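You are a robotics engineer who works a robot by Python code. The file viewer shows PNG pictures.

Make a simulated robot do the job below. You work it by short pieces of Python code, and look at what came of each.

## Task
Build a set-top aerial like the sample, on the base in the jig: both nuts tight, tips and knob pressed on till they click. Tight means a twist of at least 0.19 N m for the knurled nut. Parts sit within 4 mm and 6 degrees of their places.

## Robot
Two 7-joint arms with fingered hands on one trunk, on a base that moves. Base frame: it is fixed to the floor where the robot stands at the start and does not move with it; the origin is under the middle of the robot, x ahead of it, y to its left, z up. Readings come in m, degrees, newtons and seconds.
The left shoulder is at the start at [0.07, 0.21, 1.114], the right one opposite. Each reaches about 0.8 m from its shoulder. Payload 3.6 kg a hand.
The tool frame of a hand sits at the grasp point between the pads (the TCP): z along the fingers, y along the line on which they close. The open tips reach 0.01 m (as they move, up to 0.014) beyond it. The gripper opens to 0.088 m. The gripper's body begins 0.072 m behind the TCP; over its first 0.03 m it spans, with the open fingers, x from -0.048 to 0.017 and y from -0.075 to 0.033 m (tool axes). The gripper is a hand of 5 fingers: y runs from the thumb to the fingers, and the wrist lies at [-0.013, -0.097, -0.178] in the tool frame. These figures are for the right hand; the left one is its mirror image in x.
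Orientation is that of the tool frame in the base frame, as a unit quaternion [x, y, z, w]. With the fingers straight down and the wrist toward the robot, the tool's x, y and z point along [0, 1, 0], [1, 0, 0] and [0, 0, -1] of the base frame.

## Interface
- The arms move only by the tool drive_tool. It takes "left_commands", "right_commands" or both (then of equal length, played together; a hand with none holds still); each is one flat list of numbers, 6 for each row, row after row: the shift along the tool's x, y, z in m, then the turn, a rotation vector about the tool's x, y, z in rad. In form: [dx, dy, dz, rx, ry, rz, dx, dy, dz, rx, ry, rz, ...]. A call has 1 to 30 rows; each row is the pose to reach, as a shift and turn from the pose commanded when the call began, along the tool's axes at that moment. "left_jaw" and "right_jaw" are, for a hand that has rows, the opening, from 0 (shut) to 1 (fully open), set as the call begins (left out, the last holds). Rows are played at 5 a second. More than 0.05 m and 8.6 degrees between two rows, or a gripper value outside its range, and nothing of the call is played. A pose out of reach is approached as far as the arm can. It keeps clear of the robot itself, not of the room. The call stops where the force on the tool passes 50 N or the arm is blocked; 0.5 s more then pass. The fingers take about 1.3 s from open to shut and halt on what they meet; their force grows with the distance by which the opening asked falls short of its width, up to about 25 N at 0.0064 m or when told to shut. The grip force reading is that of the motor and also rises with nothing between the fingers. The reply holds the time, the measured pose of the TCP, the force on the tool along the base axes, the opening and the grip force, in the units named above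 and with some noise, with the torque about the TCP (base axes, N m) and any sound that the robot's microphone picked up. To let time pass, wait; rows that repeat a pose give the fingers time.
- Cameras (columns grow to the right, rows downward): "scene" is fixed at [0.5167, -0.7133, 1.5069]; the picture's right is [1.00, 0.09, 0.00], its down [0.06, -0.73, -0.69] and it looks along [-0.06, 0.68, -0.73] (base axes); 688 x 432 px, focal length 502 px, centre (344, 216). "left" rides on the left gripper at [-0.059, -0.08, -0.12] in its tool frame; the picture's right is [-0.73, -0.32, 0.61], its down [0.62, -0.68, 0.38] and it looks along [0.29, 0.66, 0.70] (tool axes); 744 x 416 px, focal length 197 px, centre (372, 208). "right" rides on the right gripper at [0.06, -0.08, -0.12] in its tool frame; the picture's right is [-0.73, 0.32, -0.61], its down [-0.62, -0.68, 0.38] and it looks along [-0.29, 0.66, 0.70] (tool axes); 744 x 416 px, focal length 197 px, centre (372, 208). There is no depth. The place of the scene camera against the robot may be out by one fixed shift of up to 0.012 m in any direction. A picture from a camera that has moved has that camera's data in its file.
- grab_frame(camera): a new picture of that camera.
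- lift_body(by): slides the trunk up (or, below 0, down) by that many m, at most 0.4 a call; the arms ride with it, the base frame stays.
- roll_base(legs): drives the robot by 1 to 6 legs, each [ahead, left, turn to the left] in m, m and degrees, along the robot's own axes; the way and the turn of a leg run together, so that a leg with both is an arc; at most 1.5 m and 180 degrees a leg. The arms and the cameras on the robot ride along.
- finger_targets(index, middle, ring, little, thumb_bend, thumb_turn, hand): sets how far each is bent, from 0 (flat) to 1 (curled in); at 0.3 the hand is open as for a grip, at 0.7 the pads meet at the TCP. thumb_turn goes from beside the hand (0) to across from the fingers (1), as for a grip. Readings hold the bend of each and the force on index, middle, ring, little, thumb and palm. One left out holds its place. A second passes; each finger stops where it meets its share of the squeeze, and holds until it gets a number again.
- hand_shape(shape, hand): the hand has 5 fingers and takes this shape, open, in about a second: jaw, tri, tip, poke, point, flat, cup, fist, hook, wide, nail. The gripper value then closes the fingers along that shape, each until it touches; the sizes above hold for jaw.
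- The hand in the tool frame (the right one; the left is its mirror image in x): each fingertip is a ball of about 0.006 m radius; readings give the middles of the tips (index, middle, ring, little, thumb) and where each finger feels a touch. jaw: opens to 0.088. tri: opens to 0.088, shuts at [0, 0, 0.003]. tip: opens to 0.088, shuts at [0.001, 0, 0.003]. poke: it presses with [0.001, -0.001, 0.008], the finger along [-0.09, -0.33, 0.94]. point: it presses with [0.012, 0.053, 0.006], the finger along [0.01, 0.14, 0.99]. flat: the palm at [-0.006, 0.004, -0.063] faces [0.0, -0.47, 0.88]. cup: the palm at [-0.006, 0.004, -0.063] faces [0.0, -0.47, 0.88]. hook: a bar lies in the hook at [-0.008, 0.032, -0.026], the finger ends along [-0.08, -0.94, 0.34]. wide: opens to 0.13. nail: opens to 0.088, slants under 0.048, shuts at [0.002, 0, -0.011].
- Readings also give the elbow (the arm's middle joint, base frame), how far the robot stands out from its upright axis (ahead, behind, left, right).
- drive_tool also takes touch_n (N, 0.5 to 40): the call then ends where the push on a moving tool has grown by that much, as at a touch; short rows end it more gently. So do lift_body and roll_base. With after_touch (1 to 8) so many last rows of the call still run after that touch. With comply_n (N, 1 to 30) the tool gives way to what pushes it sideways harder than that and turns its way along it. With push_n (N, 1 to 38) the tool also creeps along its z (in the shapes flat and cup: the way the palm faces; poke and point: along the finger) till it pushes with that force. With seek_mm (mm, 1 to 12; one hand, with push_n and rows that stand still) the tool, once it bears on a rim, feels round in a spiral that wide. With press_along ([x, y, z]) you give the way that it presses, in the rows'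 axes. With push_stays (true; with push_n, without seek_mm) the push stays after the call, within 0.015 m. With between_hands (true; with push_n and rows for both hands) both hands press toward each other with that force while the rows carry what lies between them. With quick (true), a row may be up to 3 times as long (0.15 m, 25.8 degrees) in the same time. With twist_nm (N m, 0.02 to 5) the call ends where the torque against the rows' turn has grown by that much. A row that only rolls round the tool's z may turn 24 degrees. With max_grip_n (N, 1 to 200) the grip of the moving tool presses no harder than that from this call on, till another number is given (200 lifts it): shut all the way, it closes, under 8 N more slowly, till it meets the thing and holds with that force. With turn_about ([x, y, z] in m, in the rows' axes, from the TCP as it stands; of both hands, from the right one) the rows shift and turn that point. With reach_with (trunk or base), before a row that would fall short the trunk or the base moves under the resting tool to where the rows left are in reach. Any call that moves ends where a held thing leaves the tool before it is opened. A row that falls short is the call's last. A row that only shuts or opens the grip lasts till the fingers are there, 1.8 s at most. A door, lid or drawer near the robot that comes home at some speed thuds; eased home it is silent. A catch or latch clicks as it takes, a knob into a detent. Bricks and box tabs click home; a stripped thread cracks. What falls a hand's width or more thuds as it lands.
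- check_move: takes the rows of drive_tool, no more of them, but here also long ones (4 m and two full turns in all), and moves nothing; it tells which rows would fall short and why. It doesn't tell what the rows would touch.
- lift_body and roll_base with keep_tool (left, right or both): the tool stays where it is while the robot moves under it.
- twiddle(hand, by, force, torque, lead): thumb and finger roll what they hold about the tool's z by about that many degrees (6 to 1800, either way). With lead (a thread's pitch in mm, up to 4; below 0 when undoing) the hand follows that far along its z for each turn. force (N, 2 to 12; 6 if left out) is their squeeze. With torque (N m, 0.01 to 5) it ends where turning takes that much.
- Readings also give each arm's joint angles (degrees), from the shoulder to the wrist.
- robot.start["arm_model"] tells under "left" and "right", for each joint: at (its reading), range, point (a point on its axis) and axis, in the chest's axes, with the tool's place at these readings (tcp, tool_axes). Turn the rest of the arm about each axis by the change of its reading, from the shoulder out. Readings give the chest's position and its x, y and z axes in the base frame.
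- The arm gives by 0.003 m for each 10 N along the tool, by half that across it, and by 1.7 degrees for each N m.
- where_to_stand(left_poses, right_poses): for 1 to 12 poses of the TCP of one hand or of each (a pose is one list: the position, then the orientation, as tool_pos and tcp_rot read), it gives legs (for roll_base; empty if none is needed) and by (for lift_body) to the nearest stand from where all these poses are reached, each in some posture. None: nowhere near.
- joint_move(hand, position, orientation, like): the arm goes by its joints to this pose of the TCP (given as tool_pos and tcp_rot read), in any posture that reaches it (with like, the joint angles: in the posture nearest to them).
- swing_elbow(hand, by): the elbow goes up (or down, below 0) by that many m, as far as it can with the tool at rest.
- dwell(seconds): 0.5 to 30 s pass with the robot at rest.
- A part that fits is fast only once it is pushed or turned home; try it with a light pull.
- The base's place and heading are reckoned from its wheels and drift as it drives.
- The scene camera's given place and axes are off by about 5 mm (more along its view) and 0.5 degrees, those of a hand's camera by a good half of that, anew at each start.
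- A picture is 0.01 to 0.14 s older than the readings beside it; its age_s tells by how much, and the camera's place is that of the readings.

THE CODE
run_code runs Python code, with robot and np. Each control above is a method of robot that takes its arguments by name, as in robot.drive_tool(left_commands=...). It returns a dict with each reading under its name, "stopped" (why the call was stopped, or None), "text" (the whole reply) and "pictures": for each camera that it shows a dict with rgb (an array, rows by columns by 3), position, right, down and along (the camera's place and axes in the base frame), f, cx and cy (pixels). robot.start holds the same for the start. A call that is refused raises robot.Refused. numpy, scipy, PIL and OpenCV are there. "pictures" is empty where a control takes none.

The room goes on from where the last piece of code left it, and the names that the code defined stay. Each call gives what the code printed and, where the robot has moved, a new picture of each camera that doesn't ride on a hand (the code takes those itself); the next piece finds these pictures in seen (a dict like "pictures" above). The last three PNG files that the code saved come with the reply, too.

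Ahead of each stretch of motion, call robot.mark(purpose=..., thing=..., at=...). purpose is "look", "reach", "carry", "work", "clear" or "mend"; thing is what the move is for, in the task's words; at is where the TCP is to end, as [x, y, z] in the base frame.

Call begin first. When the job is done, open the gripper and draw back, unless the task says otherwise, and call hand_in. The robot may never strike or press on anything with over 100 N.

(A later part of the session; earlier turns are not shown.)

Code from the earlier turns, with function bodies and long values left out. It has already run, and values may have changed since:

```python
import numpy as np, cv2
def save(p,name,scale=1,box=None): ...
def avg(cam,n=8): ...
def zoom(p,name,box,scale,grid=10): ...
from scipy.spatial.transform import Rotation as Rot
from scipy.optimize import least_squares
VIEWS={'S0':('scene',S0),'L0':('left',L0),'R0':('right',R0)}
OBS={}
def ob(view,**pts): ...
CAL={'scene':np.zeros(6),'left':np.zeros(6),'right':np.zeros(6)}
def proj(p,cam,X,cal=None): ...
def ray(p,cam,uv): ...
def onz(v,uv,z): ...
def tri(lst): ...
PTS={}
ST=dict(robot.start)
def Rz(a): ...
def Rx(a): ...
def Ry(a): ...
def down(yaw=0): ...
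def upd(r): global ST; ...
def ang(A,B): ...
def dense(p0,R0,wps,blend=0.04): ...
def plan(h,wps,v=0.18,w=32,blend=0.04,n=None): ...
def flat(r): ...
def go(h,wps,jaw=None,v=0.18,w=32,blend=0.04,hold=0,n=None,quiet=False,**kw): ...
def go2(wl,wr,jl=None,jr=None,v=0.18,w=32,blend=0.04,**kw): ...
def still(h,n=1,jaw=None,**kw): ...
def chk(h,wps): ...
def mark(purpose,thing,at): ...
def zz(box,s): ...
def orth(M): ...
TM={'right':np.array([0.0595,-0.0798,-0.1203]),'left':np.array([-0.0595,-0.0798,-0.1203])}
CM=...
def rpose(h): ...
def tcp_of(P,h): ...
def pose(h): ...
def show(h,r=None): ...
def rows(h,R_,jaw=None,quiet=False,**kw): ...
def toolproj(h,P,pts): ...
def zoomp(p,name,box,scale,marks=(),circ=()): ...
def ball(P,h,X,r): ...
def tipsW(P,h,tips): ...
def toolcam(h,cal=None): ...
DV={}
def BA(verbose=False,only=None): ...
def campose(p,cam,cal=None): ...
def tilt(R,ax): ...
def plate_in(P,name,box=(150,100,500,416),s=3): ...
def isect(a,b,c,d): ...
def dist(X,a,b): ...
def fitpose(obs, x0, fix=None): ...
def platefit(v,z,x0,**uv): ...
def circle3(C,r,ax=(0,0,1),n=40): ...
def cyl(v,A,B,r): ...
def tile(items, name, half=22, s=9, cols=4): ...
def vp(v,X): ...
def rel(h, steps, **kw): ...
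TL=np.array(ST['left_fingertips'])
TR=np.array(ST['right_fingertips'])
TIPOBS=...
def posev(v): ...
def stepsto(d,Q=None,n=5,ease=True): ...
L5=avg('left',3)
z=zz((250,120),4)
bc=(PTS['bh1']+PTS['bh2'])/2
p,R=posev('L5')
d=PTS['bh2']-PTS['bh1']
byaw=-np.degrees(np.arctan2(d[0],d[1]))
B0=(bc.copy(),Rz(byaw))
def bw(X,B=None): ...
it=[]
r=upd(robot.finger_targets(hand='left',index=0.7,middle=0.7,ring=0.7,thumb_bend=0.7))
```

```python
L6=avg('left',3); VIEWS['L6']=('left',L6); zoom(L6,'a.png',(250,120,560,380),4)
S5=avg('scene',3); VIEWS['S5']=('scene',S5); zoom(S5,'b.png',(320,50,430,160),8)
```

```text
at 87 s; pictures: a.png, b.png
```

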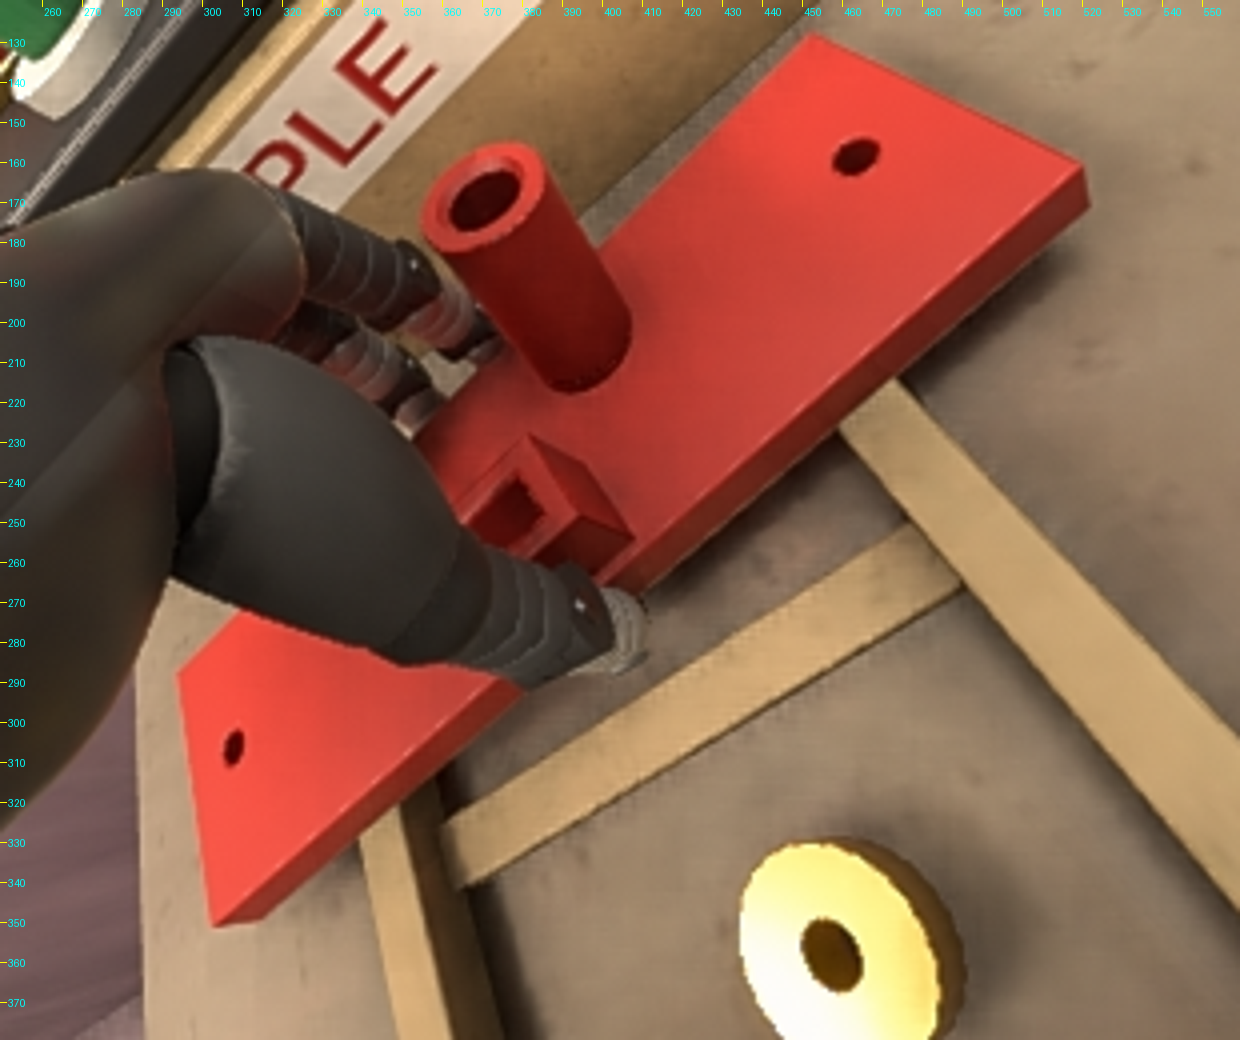

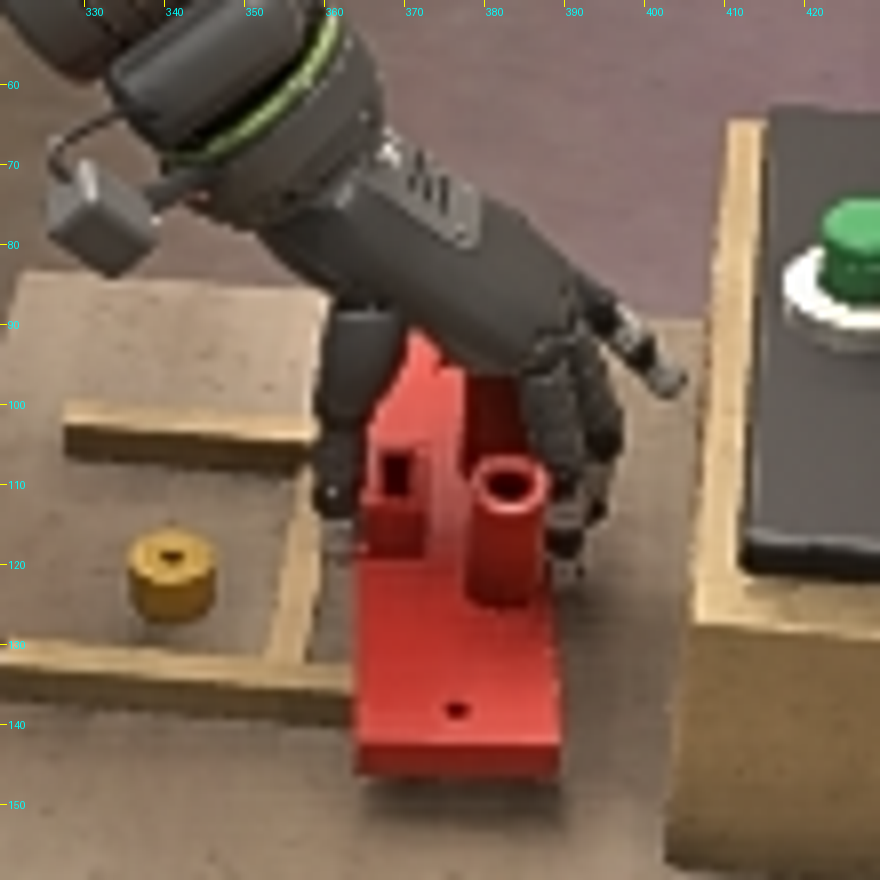

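```python
BM=dict(h1=(0,-.085,0),h2=(0,.085,0),c1=(.028,-.1,0),c2=(-.028,-.1,0),c3=(-.028,.1,0),c4=(.028,.1,0),s1=(.0133,-.0382,.0413),s2=(.0133,.0382,.0413))
z=zz((250,120),4)
c,R=fitpose([('L6',BM[k],z(*u)) for k,u in dict(h1=(856,157),c1=(812,32),c2=(1084,164),h2=(234,748),c3=(213,927),c4=(178,674),s1=(484,197)).items()],[.5,.26,.804,0,0,0])
p,Q=tcp_of(L6,'left'); Tb,Rb=Q.T@(c-p),Q.T@R; print(Tb)
# stud axes in the present map
dmap=(PTS['studF']+PTS['studN']-np.array([0.4859,0.056,0.8309])-np.array([0.4792,-0.1131,0.8297]))/2; print(dmap)
sF=np.array([0.48575,0.0562,0.83])+dmap; sN=np.array([0.4788,-0.1137,0.83])+dmap; print(sF,sN)
mid=(sF+sN)/2
Rt=Rz(-2.35)@Rb.T; pt=np.array([mid[0],mid[1],0.853])-Rt@Tb; print(pt)
mark('carry','red bracket onto the studs',pt)
p,R=pose('left')
go('left',[(p+[0,0,0.03],R),((p[0]-0.005,p[1]-0.04,0.875),None),((pt[0],pt[1]+0.03,0.875),Rt),(pt,Rt)],v=0.13,blend=0.025); print(ST['left_fingertips'])
L7=avg('left',4); VIEWS['L7']=('left',L7); zoom(L7,'a.png',(250,60,620,416),3)
S6=avg('scene',4); VIEWS['S6']=('scene',S6); zoom(S6,'c.png',(290,120,410,260),8)
```

```text
pos [0.5073 0.2606 0.8022] yaw,rx,ry (intrinsic) [ 3.6  -0.    0.06] res [-0.1 -0.  -0.   0.1  0.1  0.   0.3 -0.3 -0.   0.3 -0.1 -0.1 -0.1 -0. ]
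[0.0005 0.0041 0.0024]
[ 0.0009  0.0004 -0.0006]
[0.4866 0.0566 0.8294] [ 0.4797 -0.1133  0.8294]
[ 0.479  -0.0282  0.8553]
left t 91.3 p [ 0.4774 -0.0284  0.8549] rd-p [0.1 1.3 0.4] yaw,rx,ry [-8.47  0.16 -0.06] F [0.4, -0.6, -0.4] T [0.02, 0.01, 0.0] open 0.0492 grip 16.9 [7.2, 4.3, 5.8, 0.0, 17.2, 0.0] q [99.1, 16.1, -114.2, 112.1, 50.0, -69.0, 101.2]
  > left joints allow a turn about the tool's z of: [50.0, -90.0]
[[-0.0105, 0.0348, 0.0071], [0.0125, 0.0318, 0.0092], [0.0299, 0.0285, 0.0038], [0.0424, 0.06, -0.0255], [-0.0051, -0.0294, 0.0054]]
at 91 s; pictures: scene, a.png, c.png
```

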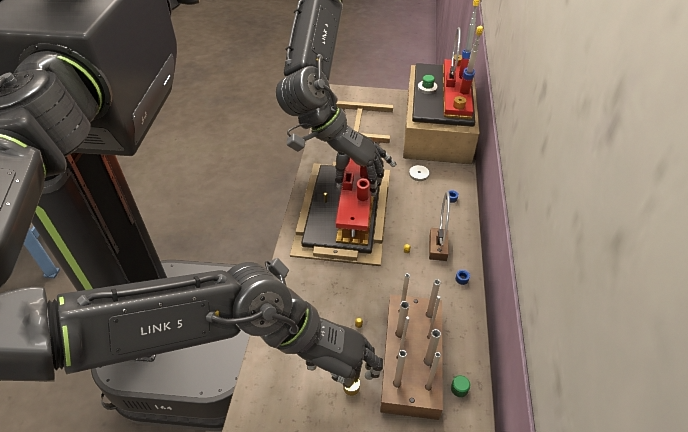

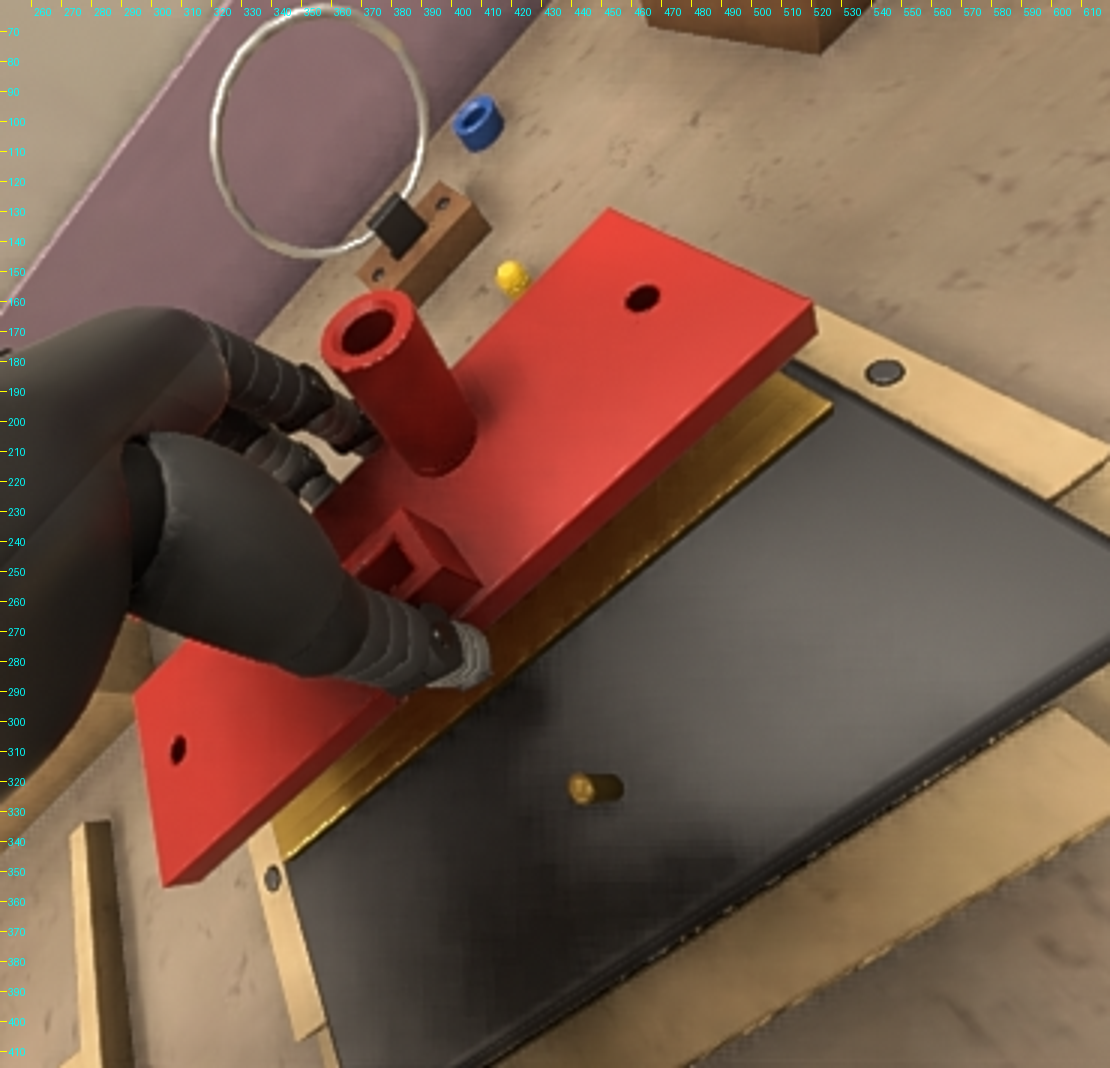

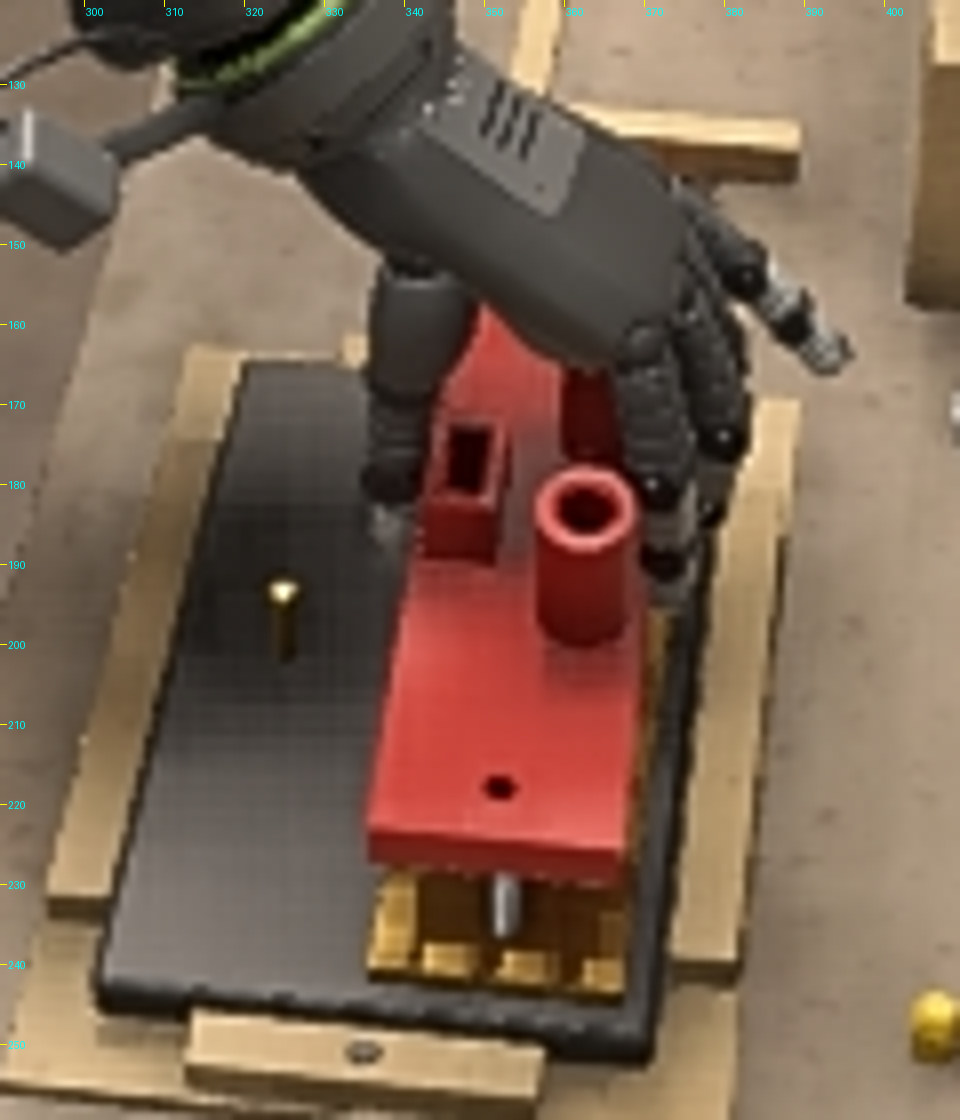

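```python
for k in list(OBS):
    if k[1] in('studF','studN','studFb','studNb'): del OBS[k]
for nm,X,vs in (('studF',sF,('S0','L0','R0','L1')),('studN',sN,('S0','L0','R0','R1'))):
    for v in vs: OBS[(v,nm)]=vp(v,X)
z=zz((150,100),3); ob('R19',studF=z(390,178),studN=z(906,585))
z=zz((250,60),3)
ob('L7',scrN=z(885,372),scrF=z(273,879),spin=z(581,789),lscr=z(443,203),lscr2=z(378,275),col2=z(474,115),rb0=z(820,54))
BA(True,['studF','studN','spin','scrN','scrF','lscr','lscr2','col2','rb0'])
z3=zz((290,120),8)
obs=[('L7',BM[k],z(*u)) for k,u in dict(h1=(642,298),c1=(609,208),c2=(812,301),h2=(178,750),c3=(163,886),c4=(134,697),s1=(368,330)).items()]
obs+=[('S6',BM[k],z3(*u)) for k,u in dict(h1=(500,787),s1=(586,508),c2=(367,826),c1=(625,848)).items()]
c,R=fitpose(obs,[.483,-.028,.853,0,0,-.04])
sF,sN=PTS['studF'],PTS['studN']
for k,s in (('h1',sN),('h2',sF)): print(k,(c+R@(np.array(BM[k])-[0,0,.01])-s)*1000)
print(DV['L7'])
```

```text
spin [ 0.4196 -0.0256  0.8218] {'S0': [0.0, -0.1], 'L0': [0.2, 0.1], 'R0': [-0.2, 0.4], 'R17': [-0.1, -0.2], 'R19': [0.1, 0.0], 'L7': [-0.1, -0.0]}
scrF [0.4603 0.0906 0.7953] {'S0': [-0.0, 0.1], 'L0': [0.1, 0.1], 'R0': [-0.1, -0.1], 'L1': [0.1, 0.3], 'R17': [0.1, 0.0], 'L2': [0.0, 0.0], 'R19': [0.0, -0.1], 'L7': [-0.0, -0.2]}
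scrN [ 0.4507 -0.1449  0.7955] {'S0': [0.1, -0.2], 'L0': [0.1, 0.0], 'R0': [-0.2, -0.0], 'R1': [0.3, -0.2], 'R17': [0.0, 0.1], 'R19': [-0.2, -0.1], 'L7': [0.1, 0.2]}
lscr [ 0.6366 -0.1262  0.7983] {'S0': [0.1, -0.0], 'R0': [-0.0, -0.3], 'L0': [0.3, -0.1], 'R1': [0.3, -0.1], 'L2': [0.2, 0.2], 'L7': [-0.2, 0.3]}
col2 [ 0.6759 -0.1735  0.7919] {'S0': [-0.1, -0.3], 'L0': [0.1, -0.1], 'R0': [0.3, 0.3], 'R1': [-0.1, 0.1], 'L7': [-0.3, 0.1]}
rb0 [ 0.5502 -0.2411  0.7792] {'L0': [-0.1, 0.1], 'R0': [-0.2, -0.0], 'R1': [-0.0, -0.4], 'R20': [0.1, 0.0], 'L7': [0.2, -0.2]}
lscr2 [ 0.6384 -0.0824  0.7983] {'R0': [0.1, 0.2], 'L0': [0.1, 0.3], 'R1': [-0.1, -0.1], 'L2': [-0.2, -0.1], 'L1': [-0.0, -0.0], 'L7': [0.1, -0.2]}
studF [0.4867 0.0564 0.8297] {'S0': [0.0, -0.1], 'L0': [0.0, -0.1], 'R0': [0.1, -0.0], 'L1': [0.1, -0.1], 'R19': [-0.2, 0.0]}
studN [ 0.4798 -0.113   0.829 ] {'S0': [0.1, -0.0], 'L0': [-0.3, 0.0], 'R0': [-0.1, 0.0], 'R1': [-0.2, 0.3], 'R19': [0.5, -0.2]}
{'scene': array([-0.0011,  0.0046,  0.0083, -0.0032, -0.0003, -0.0022]), 'left': array([0.0002, 0.0011, 0.0067, 0.0002, 0.0005, 0.0032]), 'right': array([-0.001 ,  0.0005, -0.0024,  0.0013,  0.0012,  0.0005])} 59.98746846252196
pos [ 0.4806 -0.0287  0.8523] yaw,rx,ry (intrinsic) [-1.31  0.43  0.42] res [ 0.1  0.2 -0.6 -0.1  0.3  0.1  0.3 -0.2  0.1  0.8 -0.  -0.8 -0.5 -0.1  0.2  0.1  0.2  0.2 -0.   0.2 -0.2  0.3]
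h1 [-1.2141 -0.5354 12.6619]
h2 [-4.2361 -0.0488 13.2901]
[-0.0003 -0.0001 -0.0001  0.0008  0.0004  0.0004]
at 91 s; pictures: none, as the robot has not moved
```

```python
Q=Rz(-1.02)@Rx(-0.43)@Ry(-0.42); piv=c-[0,0,.01]
d=np.array([0.0027,0.0003,0])
rel('left',[(d+[0,0,-0.004],Q,piv),(d+[0,0,-0.008],Q,piv)],quiet=True)
rel('left',[((0,0,-k),) for k in (0.002,0.004,0.006,0.008,0.010,0.013,0.016)],touch_n=3)
L8=avg('left',4); VIEWS['L8']=('left',L8); zoom(L8,'a.png',(250,60,620,416),3)
```

```text
left t 93.3 p [ 0.4795 -0.0258  0.8439] rd-p [1.4 1.5 0.5] yaw,rx,ry [-9.5  -0.32 -0.46] F [0.6, 0.6, 0.1] T [0.04, -0.01, 0.02] open 0.0492 grip 17.4 [7.1, 4.4, 6.0, 0.1, 17.3, 0.0] q [97.6, 16.7, -115.0, 111.6, 47.3, -67.7, 100.9]
STOPPED stopped in row 4 (left hand): the force on the tool changed by as much as was asked; the commanded pose now lies on the row's line, as far along as the tool got
  > left joints allow a turn about the tool's z of: [50.0, -90.0]
  > stopped in row 4 (left hand): the force on the tool changed by as much as was asked; the commanded pose now lies on the row's line, as far along as the tool got
at 93 s; pictures: scene, a.png
```

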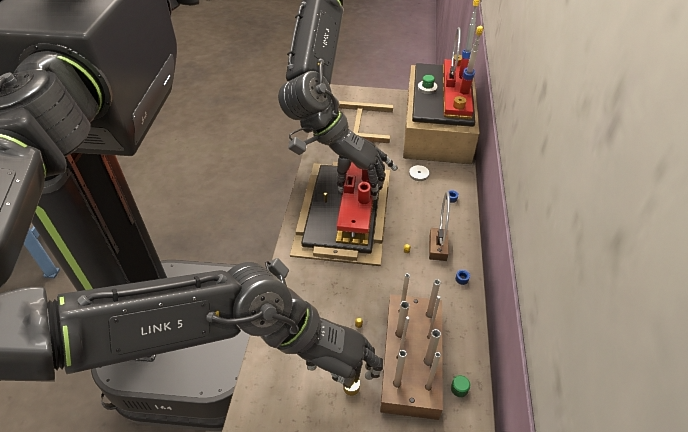

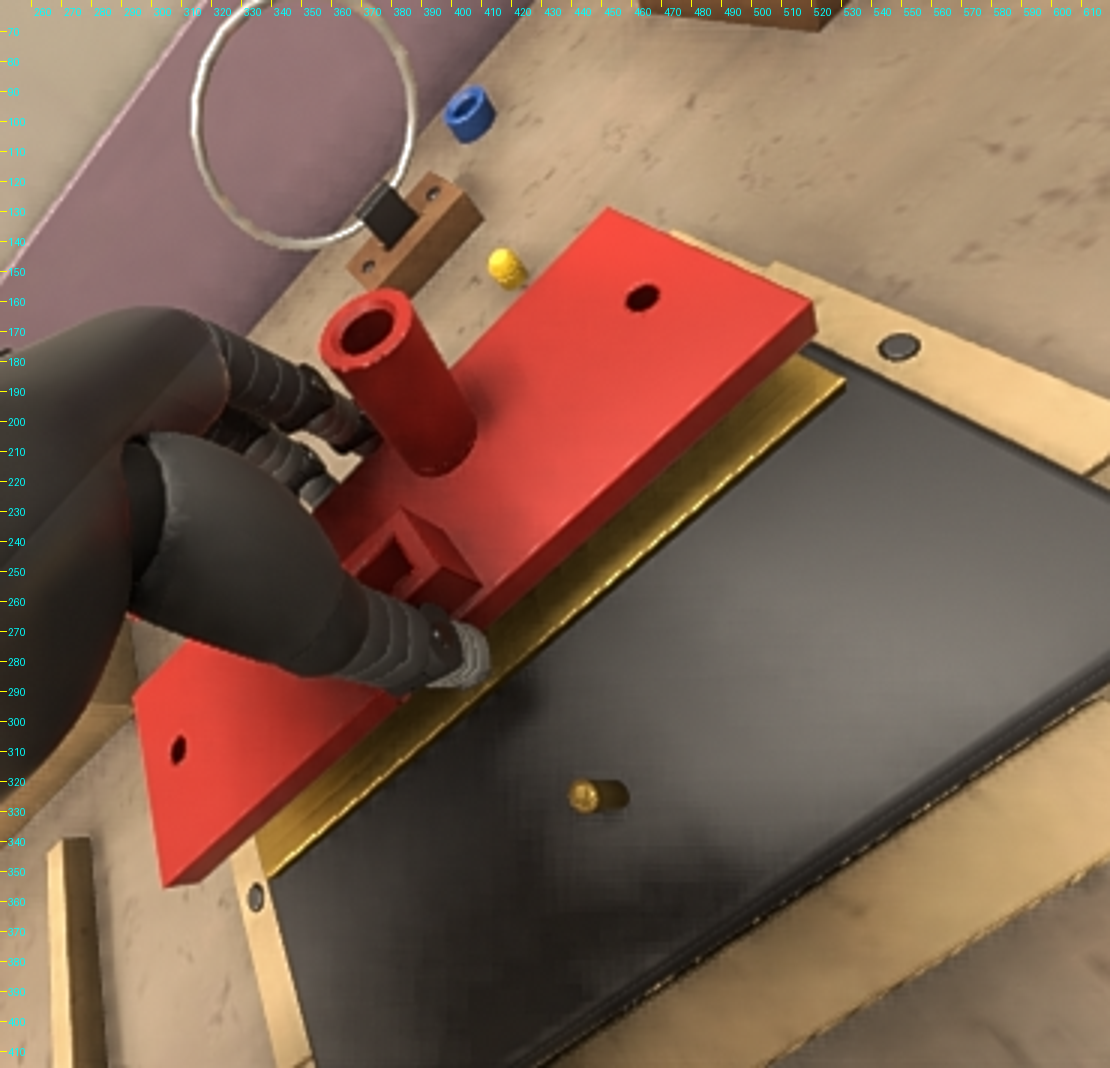

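```python
def loc(v,sig=0.4,**pts):
    cam,P=VIEWS[v]; P.pop('dv',None)
    X=np.array([PTS[k] for k in pts]); uv=np.array(list(pts.values()),float)
    f=lambda d: np.r_[((proj(P,cam,X,CAL[cam]+d)-uv)/sig).ravel(),d/np.array([.001]*3+[.0018]*3)]
    s=least_squares(f,np.zeros(6),x_scale=.001,loss='soft_l1',f_scale=2); P['dv']=s.x
    print('loc',v,'dv',np.round(s.x[:3]*1000,1),np.round(np.degrees(s.x[3:]),2),'res',np.round(s.fun[:-6]*sig,1),'tcp',posev(v)[0])
z=zz((250,60),3)
loc('L8',scrN=z(900,347),scrF=z(256,897),spin=z(584,796),lscr=z(433,193),lscr2=z(369,266),col2=z(466,107),rb0=z(819,32))
BOBS=dict(h1=(642,298),c1=(609,208),c2=(812,301),h2=(178,750),c3=(163,886),c4=(134,697),s1=(368,330))
c,R=fitpose([('L8',BM[k],z(*u)) for k,u in BOBS.items()],[.483,-.028,.843,0,0,-.04])
for k,s in (('h1',sN),('h2',sF)): print(k,(c+R@(np.array(BM[k])-[0,0,.012])-s)*1000)
for t in (0.010,0.012): print((vp('L8',c+R@(np.array(BM['c2'])-[0,0,t]))-[250,60])*3,(vp('L8',c+R@(np.array(BM['c3'])-[0,0,t]))-[250,60])*3)
```

```text
loc L8 dv [-0.8 -0.7  0.2] [ 0.08 -0.01 -0.02] res [ 0.   0.2  0.1  0.1 -0.1 -0.2  0.2  0.2 -0.2  0.2 -0.5 -0.4  0.2 -0.1] tcp [ 0.4805 -0.0259  0.8445]
pos [ 0.4836 -0.0263  0.8415] yaw,rx,ry (intrinsic) [-2.23  0.06  0.04] res [ 0.1  0.3 -0.5  0.1  0.2  0.1  0.3 -0.3  0.1  0.7 -0.  -0.8 -0.2 -0.3]
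h1 [0.5481 1.7657 0.4103]
h2 [ 0.2338  2.1732 -0.0421]
[816.8526 329.1324] [194.7169 883.5424]
[817.6456 334.334 ] [200.6942 882.6519]
at 93 s; pictures: none, as the robot has not moved
```

```python
d=np.array([-0.0004,-0.002,0])
rel('left',[(d+[0,0,0.0005],),(d+[0,0,0.0005],)]+[(d+[0,0,-k],) for k in (0.001,0.003,0.005,0.008,0.011,0.014)],touch_n=4)
L9=avg('left',3); VIEWS['L9']=('left',L9); zoom(L9,'a.png',(250,60,620,416),3)
```

```text
left t 95.3 p [ 0.4803 -0.028   0.8292] rd-p [0.3 1.1 0.6] yaw,rx,ry [-9.58 -0.27 -0.58] F [0.5, -0.1, -0.3] T [0.01, 0.0, -0.02] open 0.0492 grip 17.5 [7.1, 4.4, 5.9, 0.1, 17.3, 0.0] q [95.6, 16.0, -115.6, 110.5, 45.3, -67.5, 101.7]
  > left joints allow a turn about the tool's z of: [50.0, -90.0]
at 95 s; pictures: scene, a.png
```

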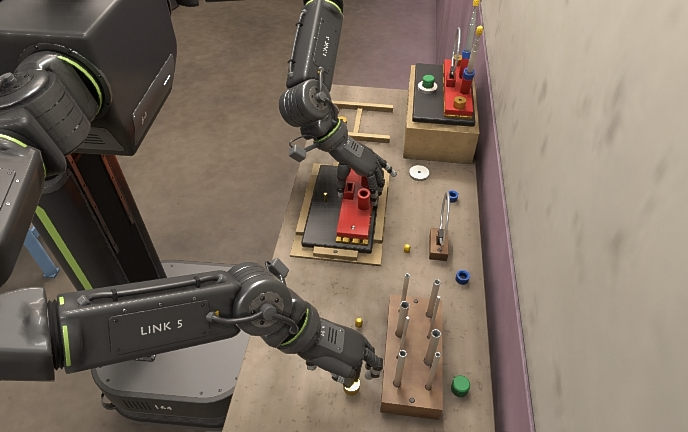

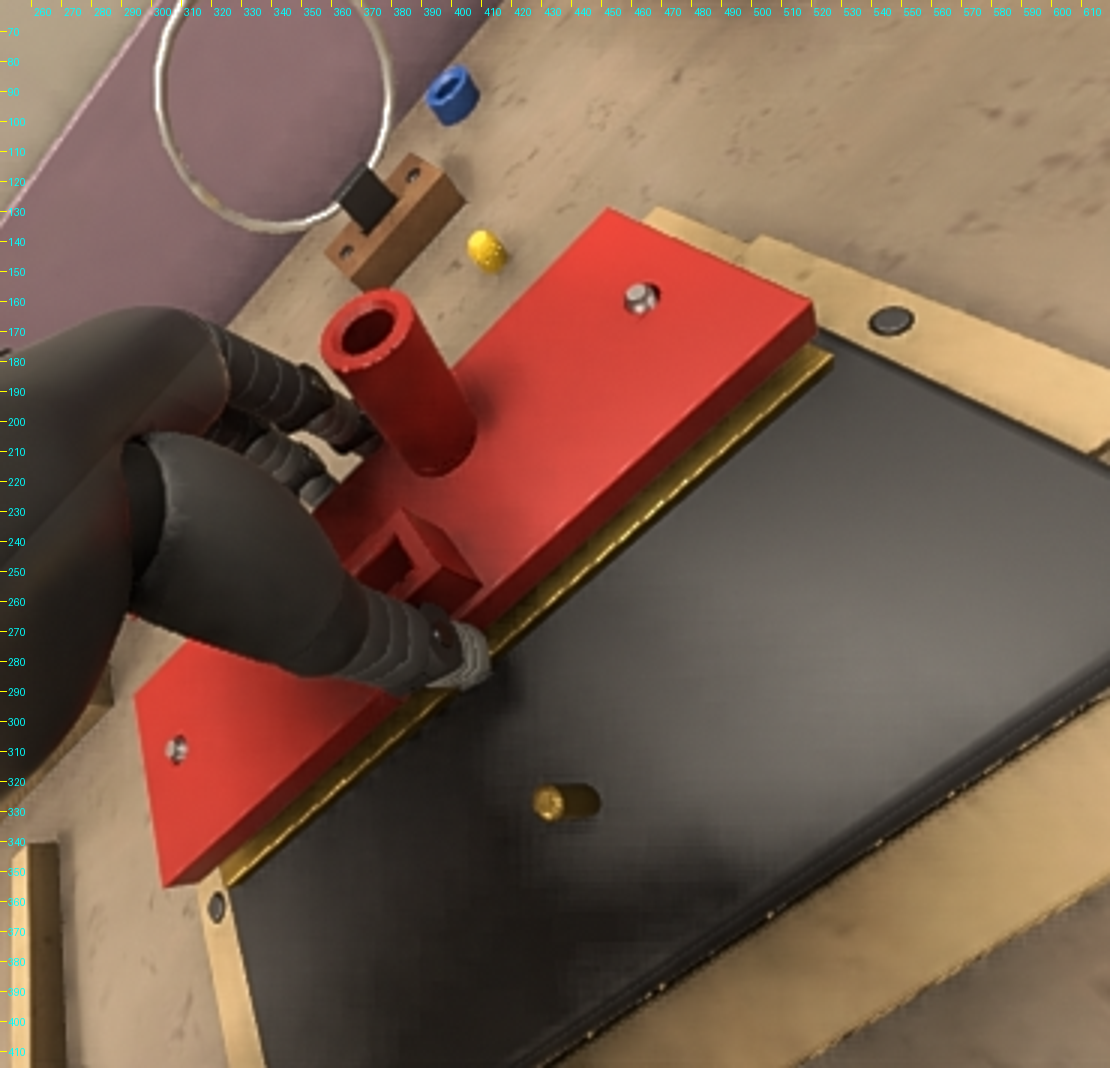

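```python
rel('left',[((0,0,-k),) for k in (0.003,0.006,0.009,0.011,0.013,0.015)],touch_n=4)
mark('clear','red bracket',(0.48,-0.028,0.885))
r=upd(robot.finger_targets(hand='left',index=0.38,middle=0.38,ring=0.38,thumb_bend=0.38)); show('left',r); print(ST['left_fingertips'])
L10=avg('left',3); VIEWS['L10']=('left',L10); zoom(L10,'a.png',(250,60,620,416),3)
```

```text
left t 97.1 p [ 0.4796 -0.0285  0.8205] rd-p [ 0.   1.9 -0.1] yaw,rx,ry [-9.48 -0.34 -0.51] F [-0.4, 0.0, -0.2] T [0.01, 0.02, -0.01] open 0.0492 grip 17.3 [7.3, 4.4, 6.0, 0.0, 17.3, 0.1] q [94.2, 15.9, -116.0, 109.8, 43.9, -67.2, 101.9]
STOPPED stopped in row 6 (left hand): the force on the tool changed by as much as was asked; the commanded pose now lies on the row's line, as far along as the tool got
  > left joints allow a turn about the tool's z of: [60.0, -90.0]
  > stopped in row 6 (left hand): the force on the tool changed by as much as was asked; the commanded pose now lies on the row's line, as far along as the tool got
left t 98.5 p [ 0.4795 -0.0284  0.8207] rd-p [ 0.1  1.8 -0.3] yaw,rx,ry [-9.47 -0.33 -0.53] F [-0.2, -0.3, 0.9] T [-0.02, -0.01, 0.03] open 0.0683 grip 0.0 [0.1, 0.1, 0.1, 0.0, 0.1, 0.1] q [94.2, 15.9, -116.0, 109.8, 43.9, -67.2, 101.9]
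[[-0.0041, 0.0408, 0.0033], [0.0089, 0.0413, 0.0041], [0.0235, 0.0422, 0.0005], [0.0424, 0.06, -0.0255], [-0.0016, -0.0415, 0.0025]]
at 99 s; pictures: scene, a.png
```

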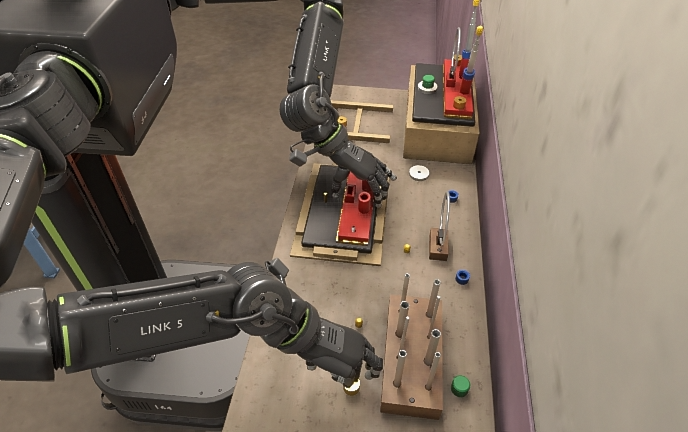

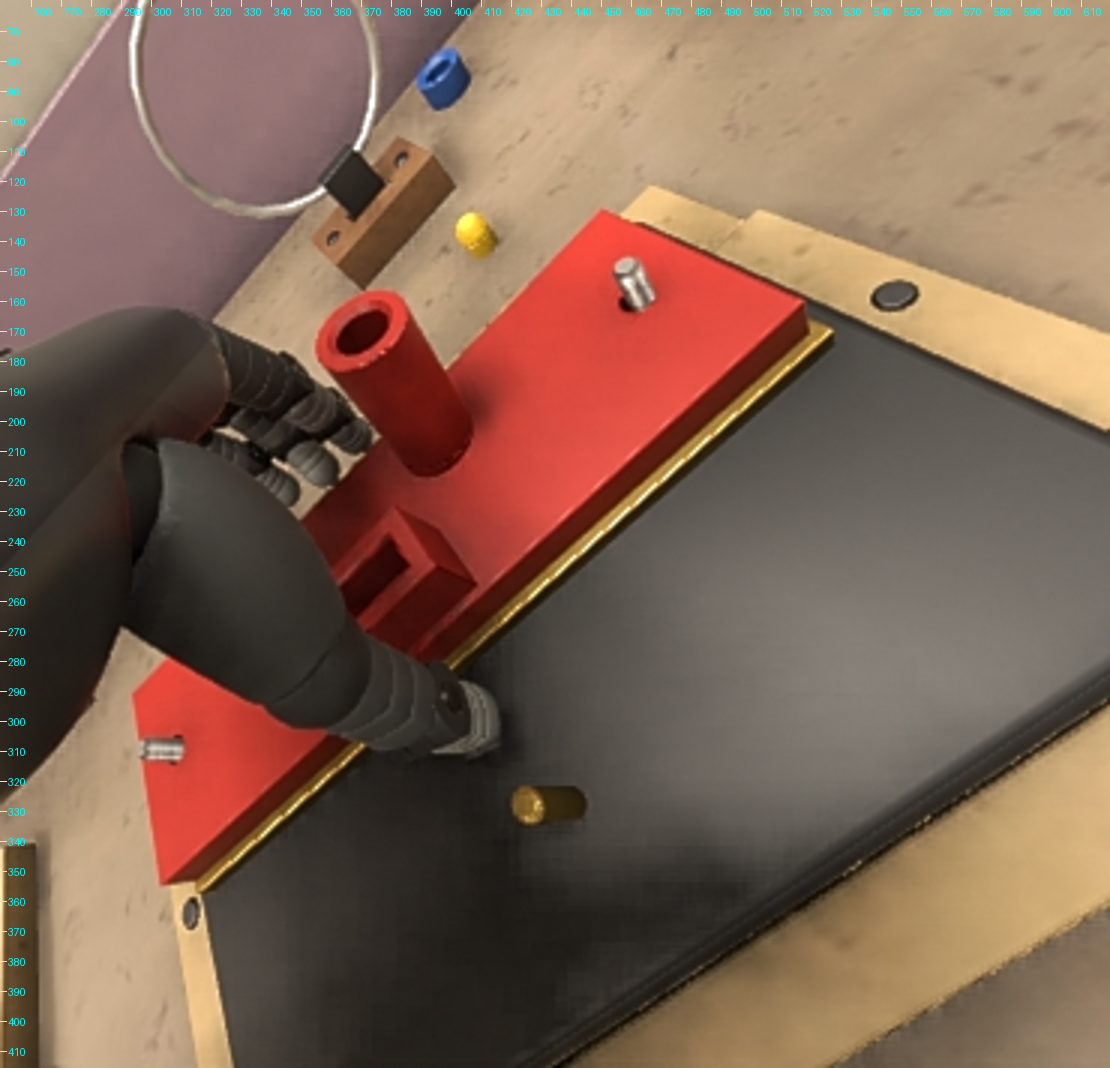

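```python
z=zz((250,60),3)
loc('L10',scrN=z(895,296),scrF=z(191,913),spin=z(528,805),lscr=z(402,159),lscr2=z(333,239),studN=z(626,267),bNR=z(651,185))
c,R=fitpose([('L10',BM[k],z(*u)) for k,u in dict(c1=(603,209),c2=(805,301),c3=(161,884),c4=(133,693),s1=(362,330)).items()],[.483,-.028,.816,0,0,-.04])
nL,nR=PTS['nutL'].copy(),PTS['nutR'].copy()
mark('reach','knurled nuts',(nR[0],nR[1],0.792))
upd(robot.hand_shape(shape='tip',hand='right'))
p,R=pose('left')
go2([(p+[0,0,0.07],R),((0.44,0.2,0.885),down(25)),((nL[0],nL[1],0.83),down(35))],[((nR[0],nR[1],0.812),down(0))],jr=0.038/0.088)
print(ST['right_fingertips'])
R21=avg('right',3); VIEWS['R21']=('right',R21); zoom(R21,'a.png',(200,20,520,330),3)
```

```text
loc L10 dv [-0.5  0.2  1.1] [ 0.05 -0.05  0.09] res [ 0.1 -0.4 -0.  -0.1 -0.3 -0.1 -0.4 -0.1 -0.  -0.6  0.6  0.5 -0.1  1.4] tcp [ 0.4806 -0.0277  0.8203]
pos [ 0.4847 -0.0274  0.8174] yaw,rx,ry (intrinsic) [-2.4  -0.06  0.24] res [-0.  -0.1 -0.   0.1 -0.   0.2  0.1 -0.2  0.  -0.1]
left t 102.9 p [0.4235 0.2517 0.8265] rd-p [1.4 1.2 1.7] yaw,rx,ry [35.11 -0.22  0.04] F [0.4, 0.2, -0.6] T [0.02, -0.03, -0.01] open 0.0683 grip 0.2 [0.0, 0.0, 0.1, 0.0, 0.0, 0.1] q [110.6, 53.7, -138.2, 134.4, 42.0, -78.7, 127.1]
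right t 102.9 p [ 0.4985 -0.3875  0.8125] rd-p [-0.6  1.   1.1] yaw,rx,ry [ 0.1  -0.15 -0.16] F [0.9, 0.4, -0.9] T [-0.02, -0.01, 0.02] open 0.0386 grip 0.1 [0.0, 0.0, 0.1, 0.0, 0.0, 0.1] q [99.6, 79.0, -123.2, 108.3, 53.8, -37.5, 49.3]
  > left joints allow a turn about the tool's z of: [70.0, -60.0]
  > right joints allow a turn about the tool's z of: [110.0, -10.0]
[[-0.0002, 0.0241, 0.0024], [-0.007, -0.003, -0.0386], [-0.0209, -0.0061, -0.0459], [-0.0312, -0.0068, -0.052], [-0.0002, -0.0263, 0.0017]]
at 103 s; pictures: scene, a.png
```

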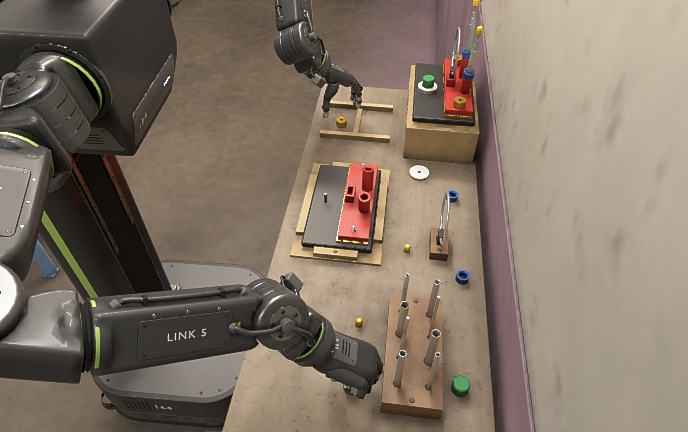

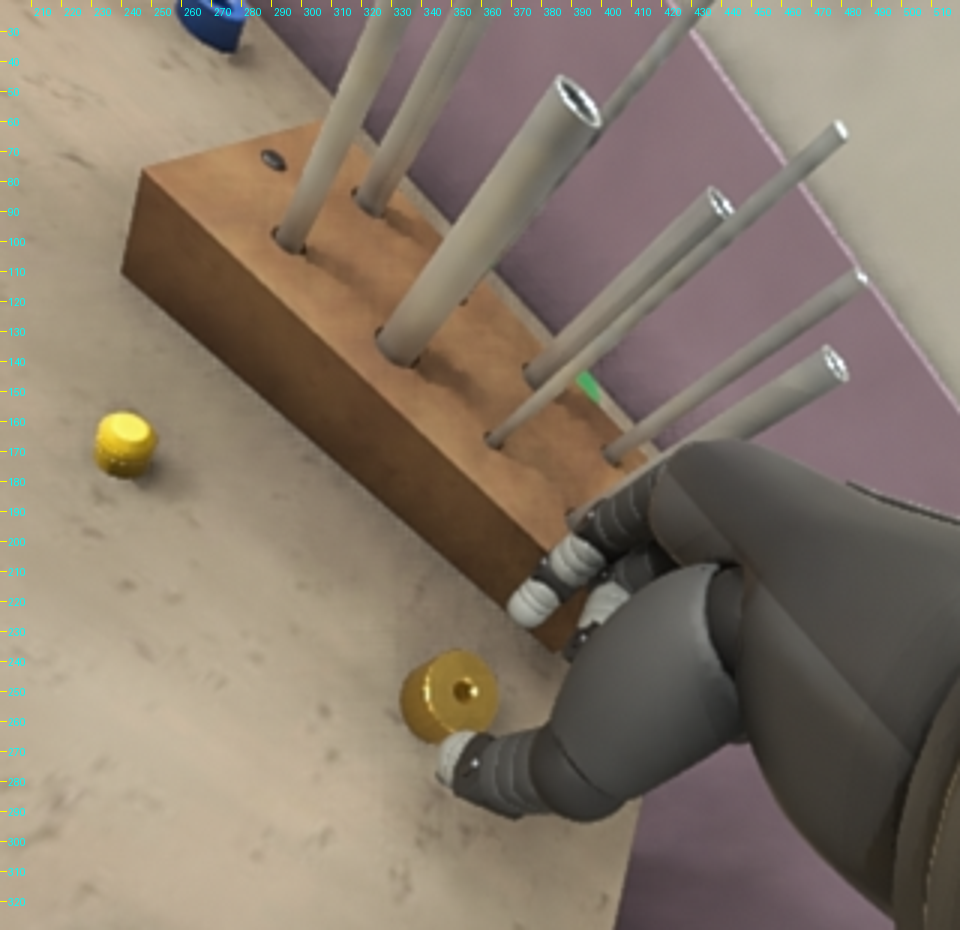

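```python
z=zz((200,20),3)
loc('R21',nutR=z(464,691),rs1=z(273,160),rb0=z(121,272),C=z(578,101),E=z(840,130),F=z(720,203),G=z(835,364),H=z(862,276))
p,R=posev('R21'); X=onz('R21',z(464,691),0.7943); print(X,R.T@(X-p))
tile([('R21',vp('R21',X),cyl('R21',X,X-[0,0,.0143],0.013))],'a.png',half=28,s=10)
d=X-p; d[2]=0.7915-p[2]; d+=R@[0,0.0008,0]
rel('right',stepsto(d,None,3))
still('right',4,jaw=0,max_grip_n=8); print(ST['right_fingertips'])
R22=avg('right',3); VIEWS['R22']=('right',R22); zoom(R22,'b.png',(320,190,420,300),8)
```

```text
loc R21 dv [ 0.2 -0.8  0.5] [-0.06  0.02  0.07] res [-0.1  0.3  0.   0.1  0.2 -0.3  0.1  0.  -0.1 -0.5  0.5  0.8 -0.3 -0.3 -0.1  0.3] tcp [ 0.4994 -0.3874  0.8126]
[ 0.4986 -0.3872  0.7943] [ 0.0002 -0.0008  0.0183]
right t 104.0 p [ 0.4979 -0.386   0.7908] rd-p [ 0.6 -0.5  0.9] yaw,rx,ry [-0.04 -0.22 -0.06] F [0.7, 1.1, -0.4] T [-0.03, 0.01, -0.02] open 0.0386 grip 0.1 [0.1, 0.0, 0.1, 0.0, 0.0, 0.0] q [96.0, 77.4, -123.5, 106.6, 49.8, -34.6, 53.3]
  > right joints allow a turn about the tool's z of: [120.0, -10.0]
right t 106.1 p [ 0.4979 -0.3858  0.7906] rd-p [ 0.7 -0.5  1. ] yaw,rx,ry [-0.02 -0.21 -0.08] F [-1.0, -0.3, 0.4] T [0.0, -0.02, 0.02] open 0.0221 grip 7.4 [6.1, 0.0, 0.0, 0.1, 6.1, 0.0] q [96.0, 77.4, -123.5, 106.6, 49.7, -34.6, 53.4]
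  > right joints allow a turn about the tool's z of: [120.0, -10.0]
[[0.001, 0.0161, 0.0035], [-0.0069, -0.0037, -0.0472], [-0.0211, -0.0061, -0.0507], [-0.0298, -0.0077, -0.0561], [-0.0005, -0.0161, 0.0019]]
at 106 s; pictures: scene, a.png, b.png
```

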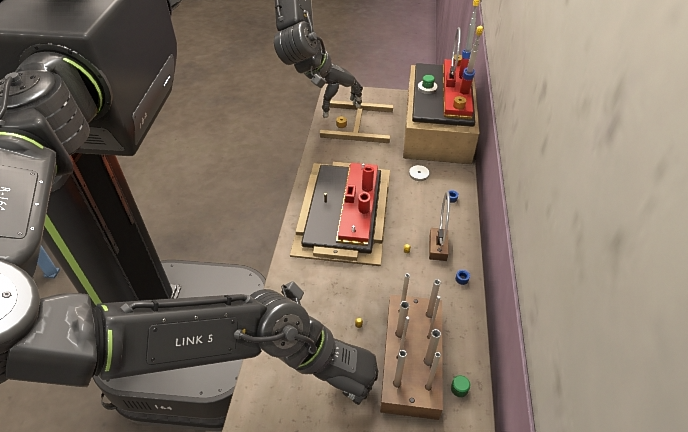

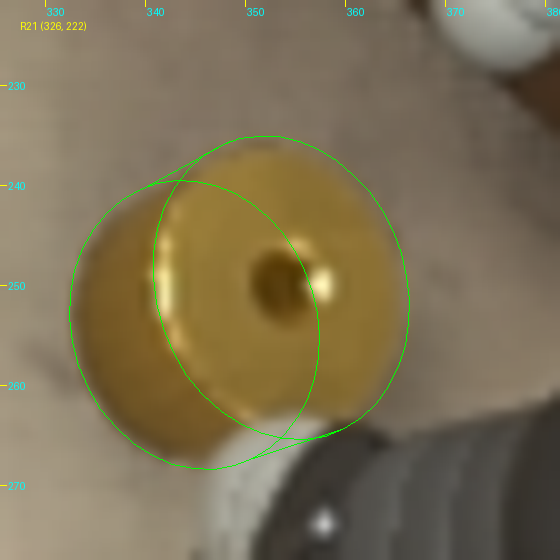

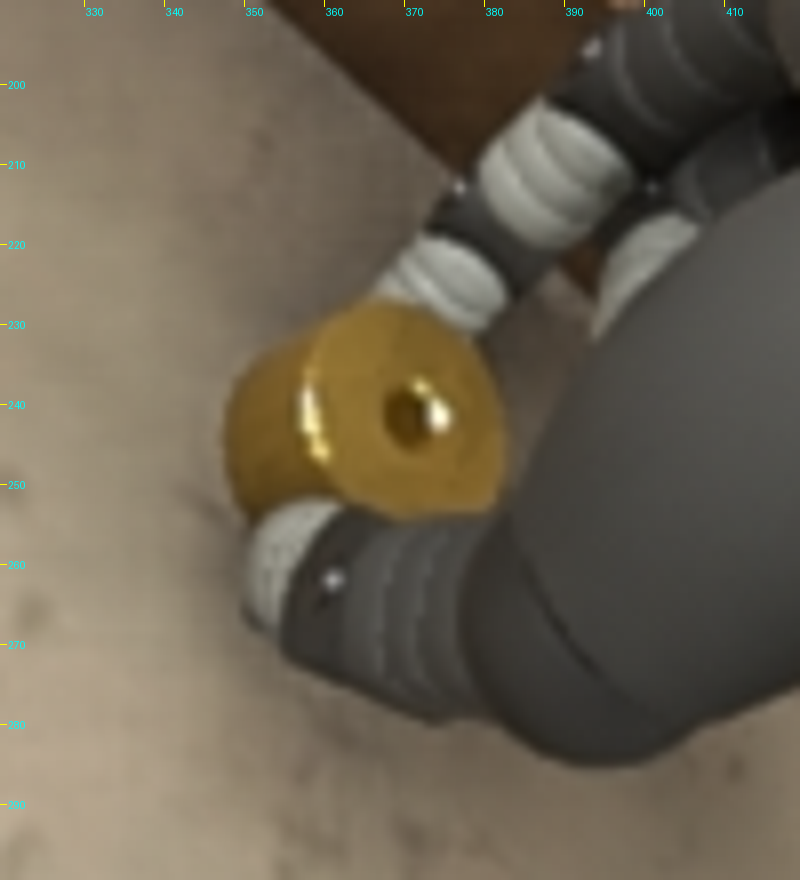

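```python
def toolray(h,uv):
    P=toolcam(h); return ray(P,h,uv)
def toolpt(h,uv,zt):
    o,d=toolray(h,uv); return o+d*(zt-o[2])/d[2]
Tn=toolpt('right',(320+413/8,190+413/8),-0.0031); print(Tn)
pt=sN+[0,0,0.0143+0.005]-down(0)@Tn; print(pt)
mark('carry','knurled nut onto the near stud',pt)
p,R=pose('right')
go('right',[(p+[-0.003,0,0.06],None),((pt[0],pt[1]-0.02,0.865),down(0)),(pt,down(0))],v=0.16)
R23=avg('right',3); VIEWS['R23']=('right',R23); zoom(R23,'a.png',(100,60,500,416),3)
S7=avg('scene',4); VIEWS['S7']=('scene',S7); zoom(S7,'c.png',(310,180,390,260),10)
```

```text
[-0.0007  0.002  -0.0031]
[ 0.4778 -0.1124  0.8452]
right t 109.8 p [ 0.48   -0.1134  0.8473] rd-p [ 0.3 -0.6 -0. ] yaw,rx,ry [-0.07  0.44  0.09] F [0.5, -0.4, -0.4] T [-0.03, 0.0, 0.01] open 0.0222 grip 8.1 [6.1, 0.1, 0.0, 0.1, 6.2, 0.0] q [95.6, 42.2, -113.6, 124.2, 42.7, -70.4, 96.1]
  > right joints allow a turn about the tool's z of: [110.0, -50.0]
at 110 s; pictures: scene, a.png, c.png
```

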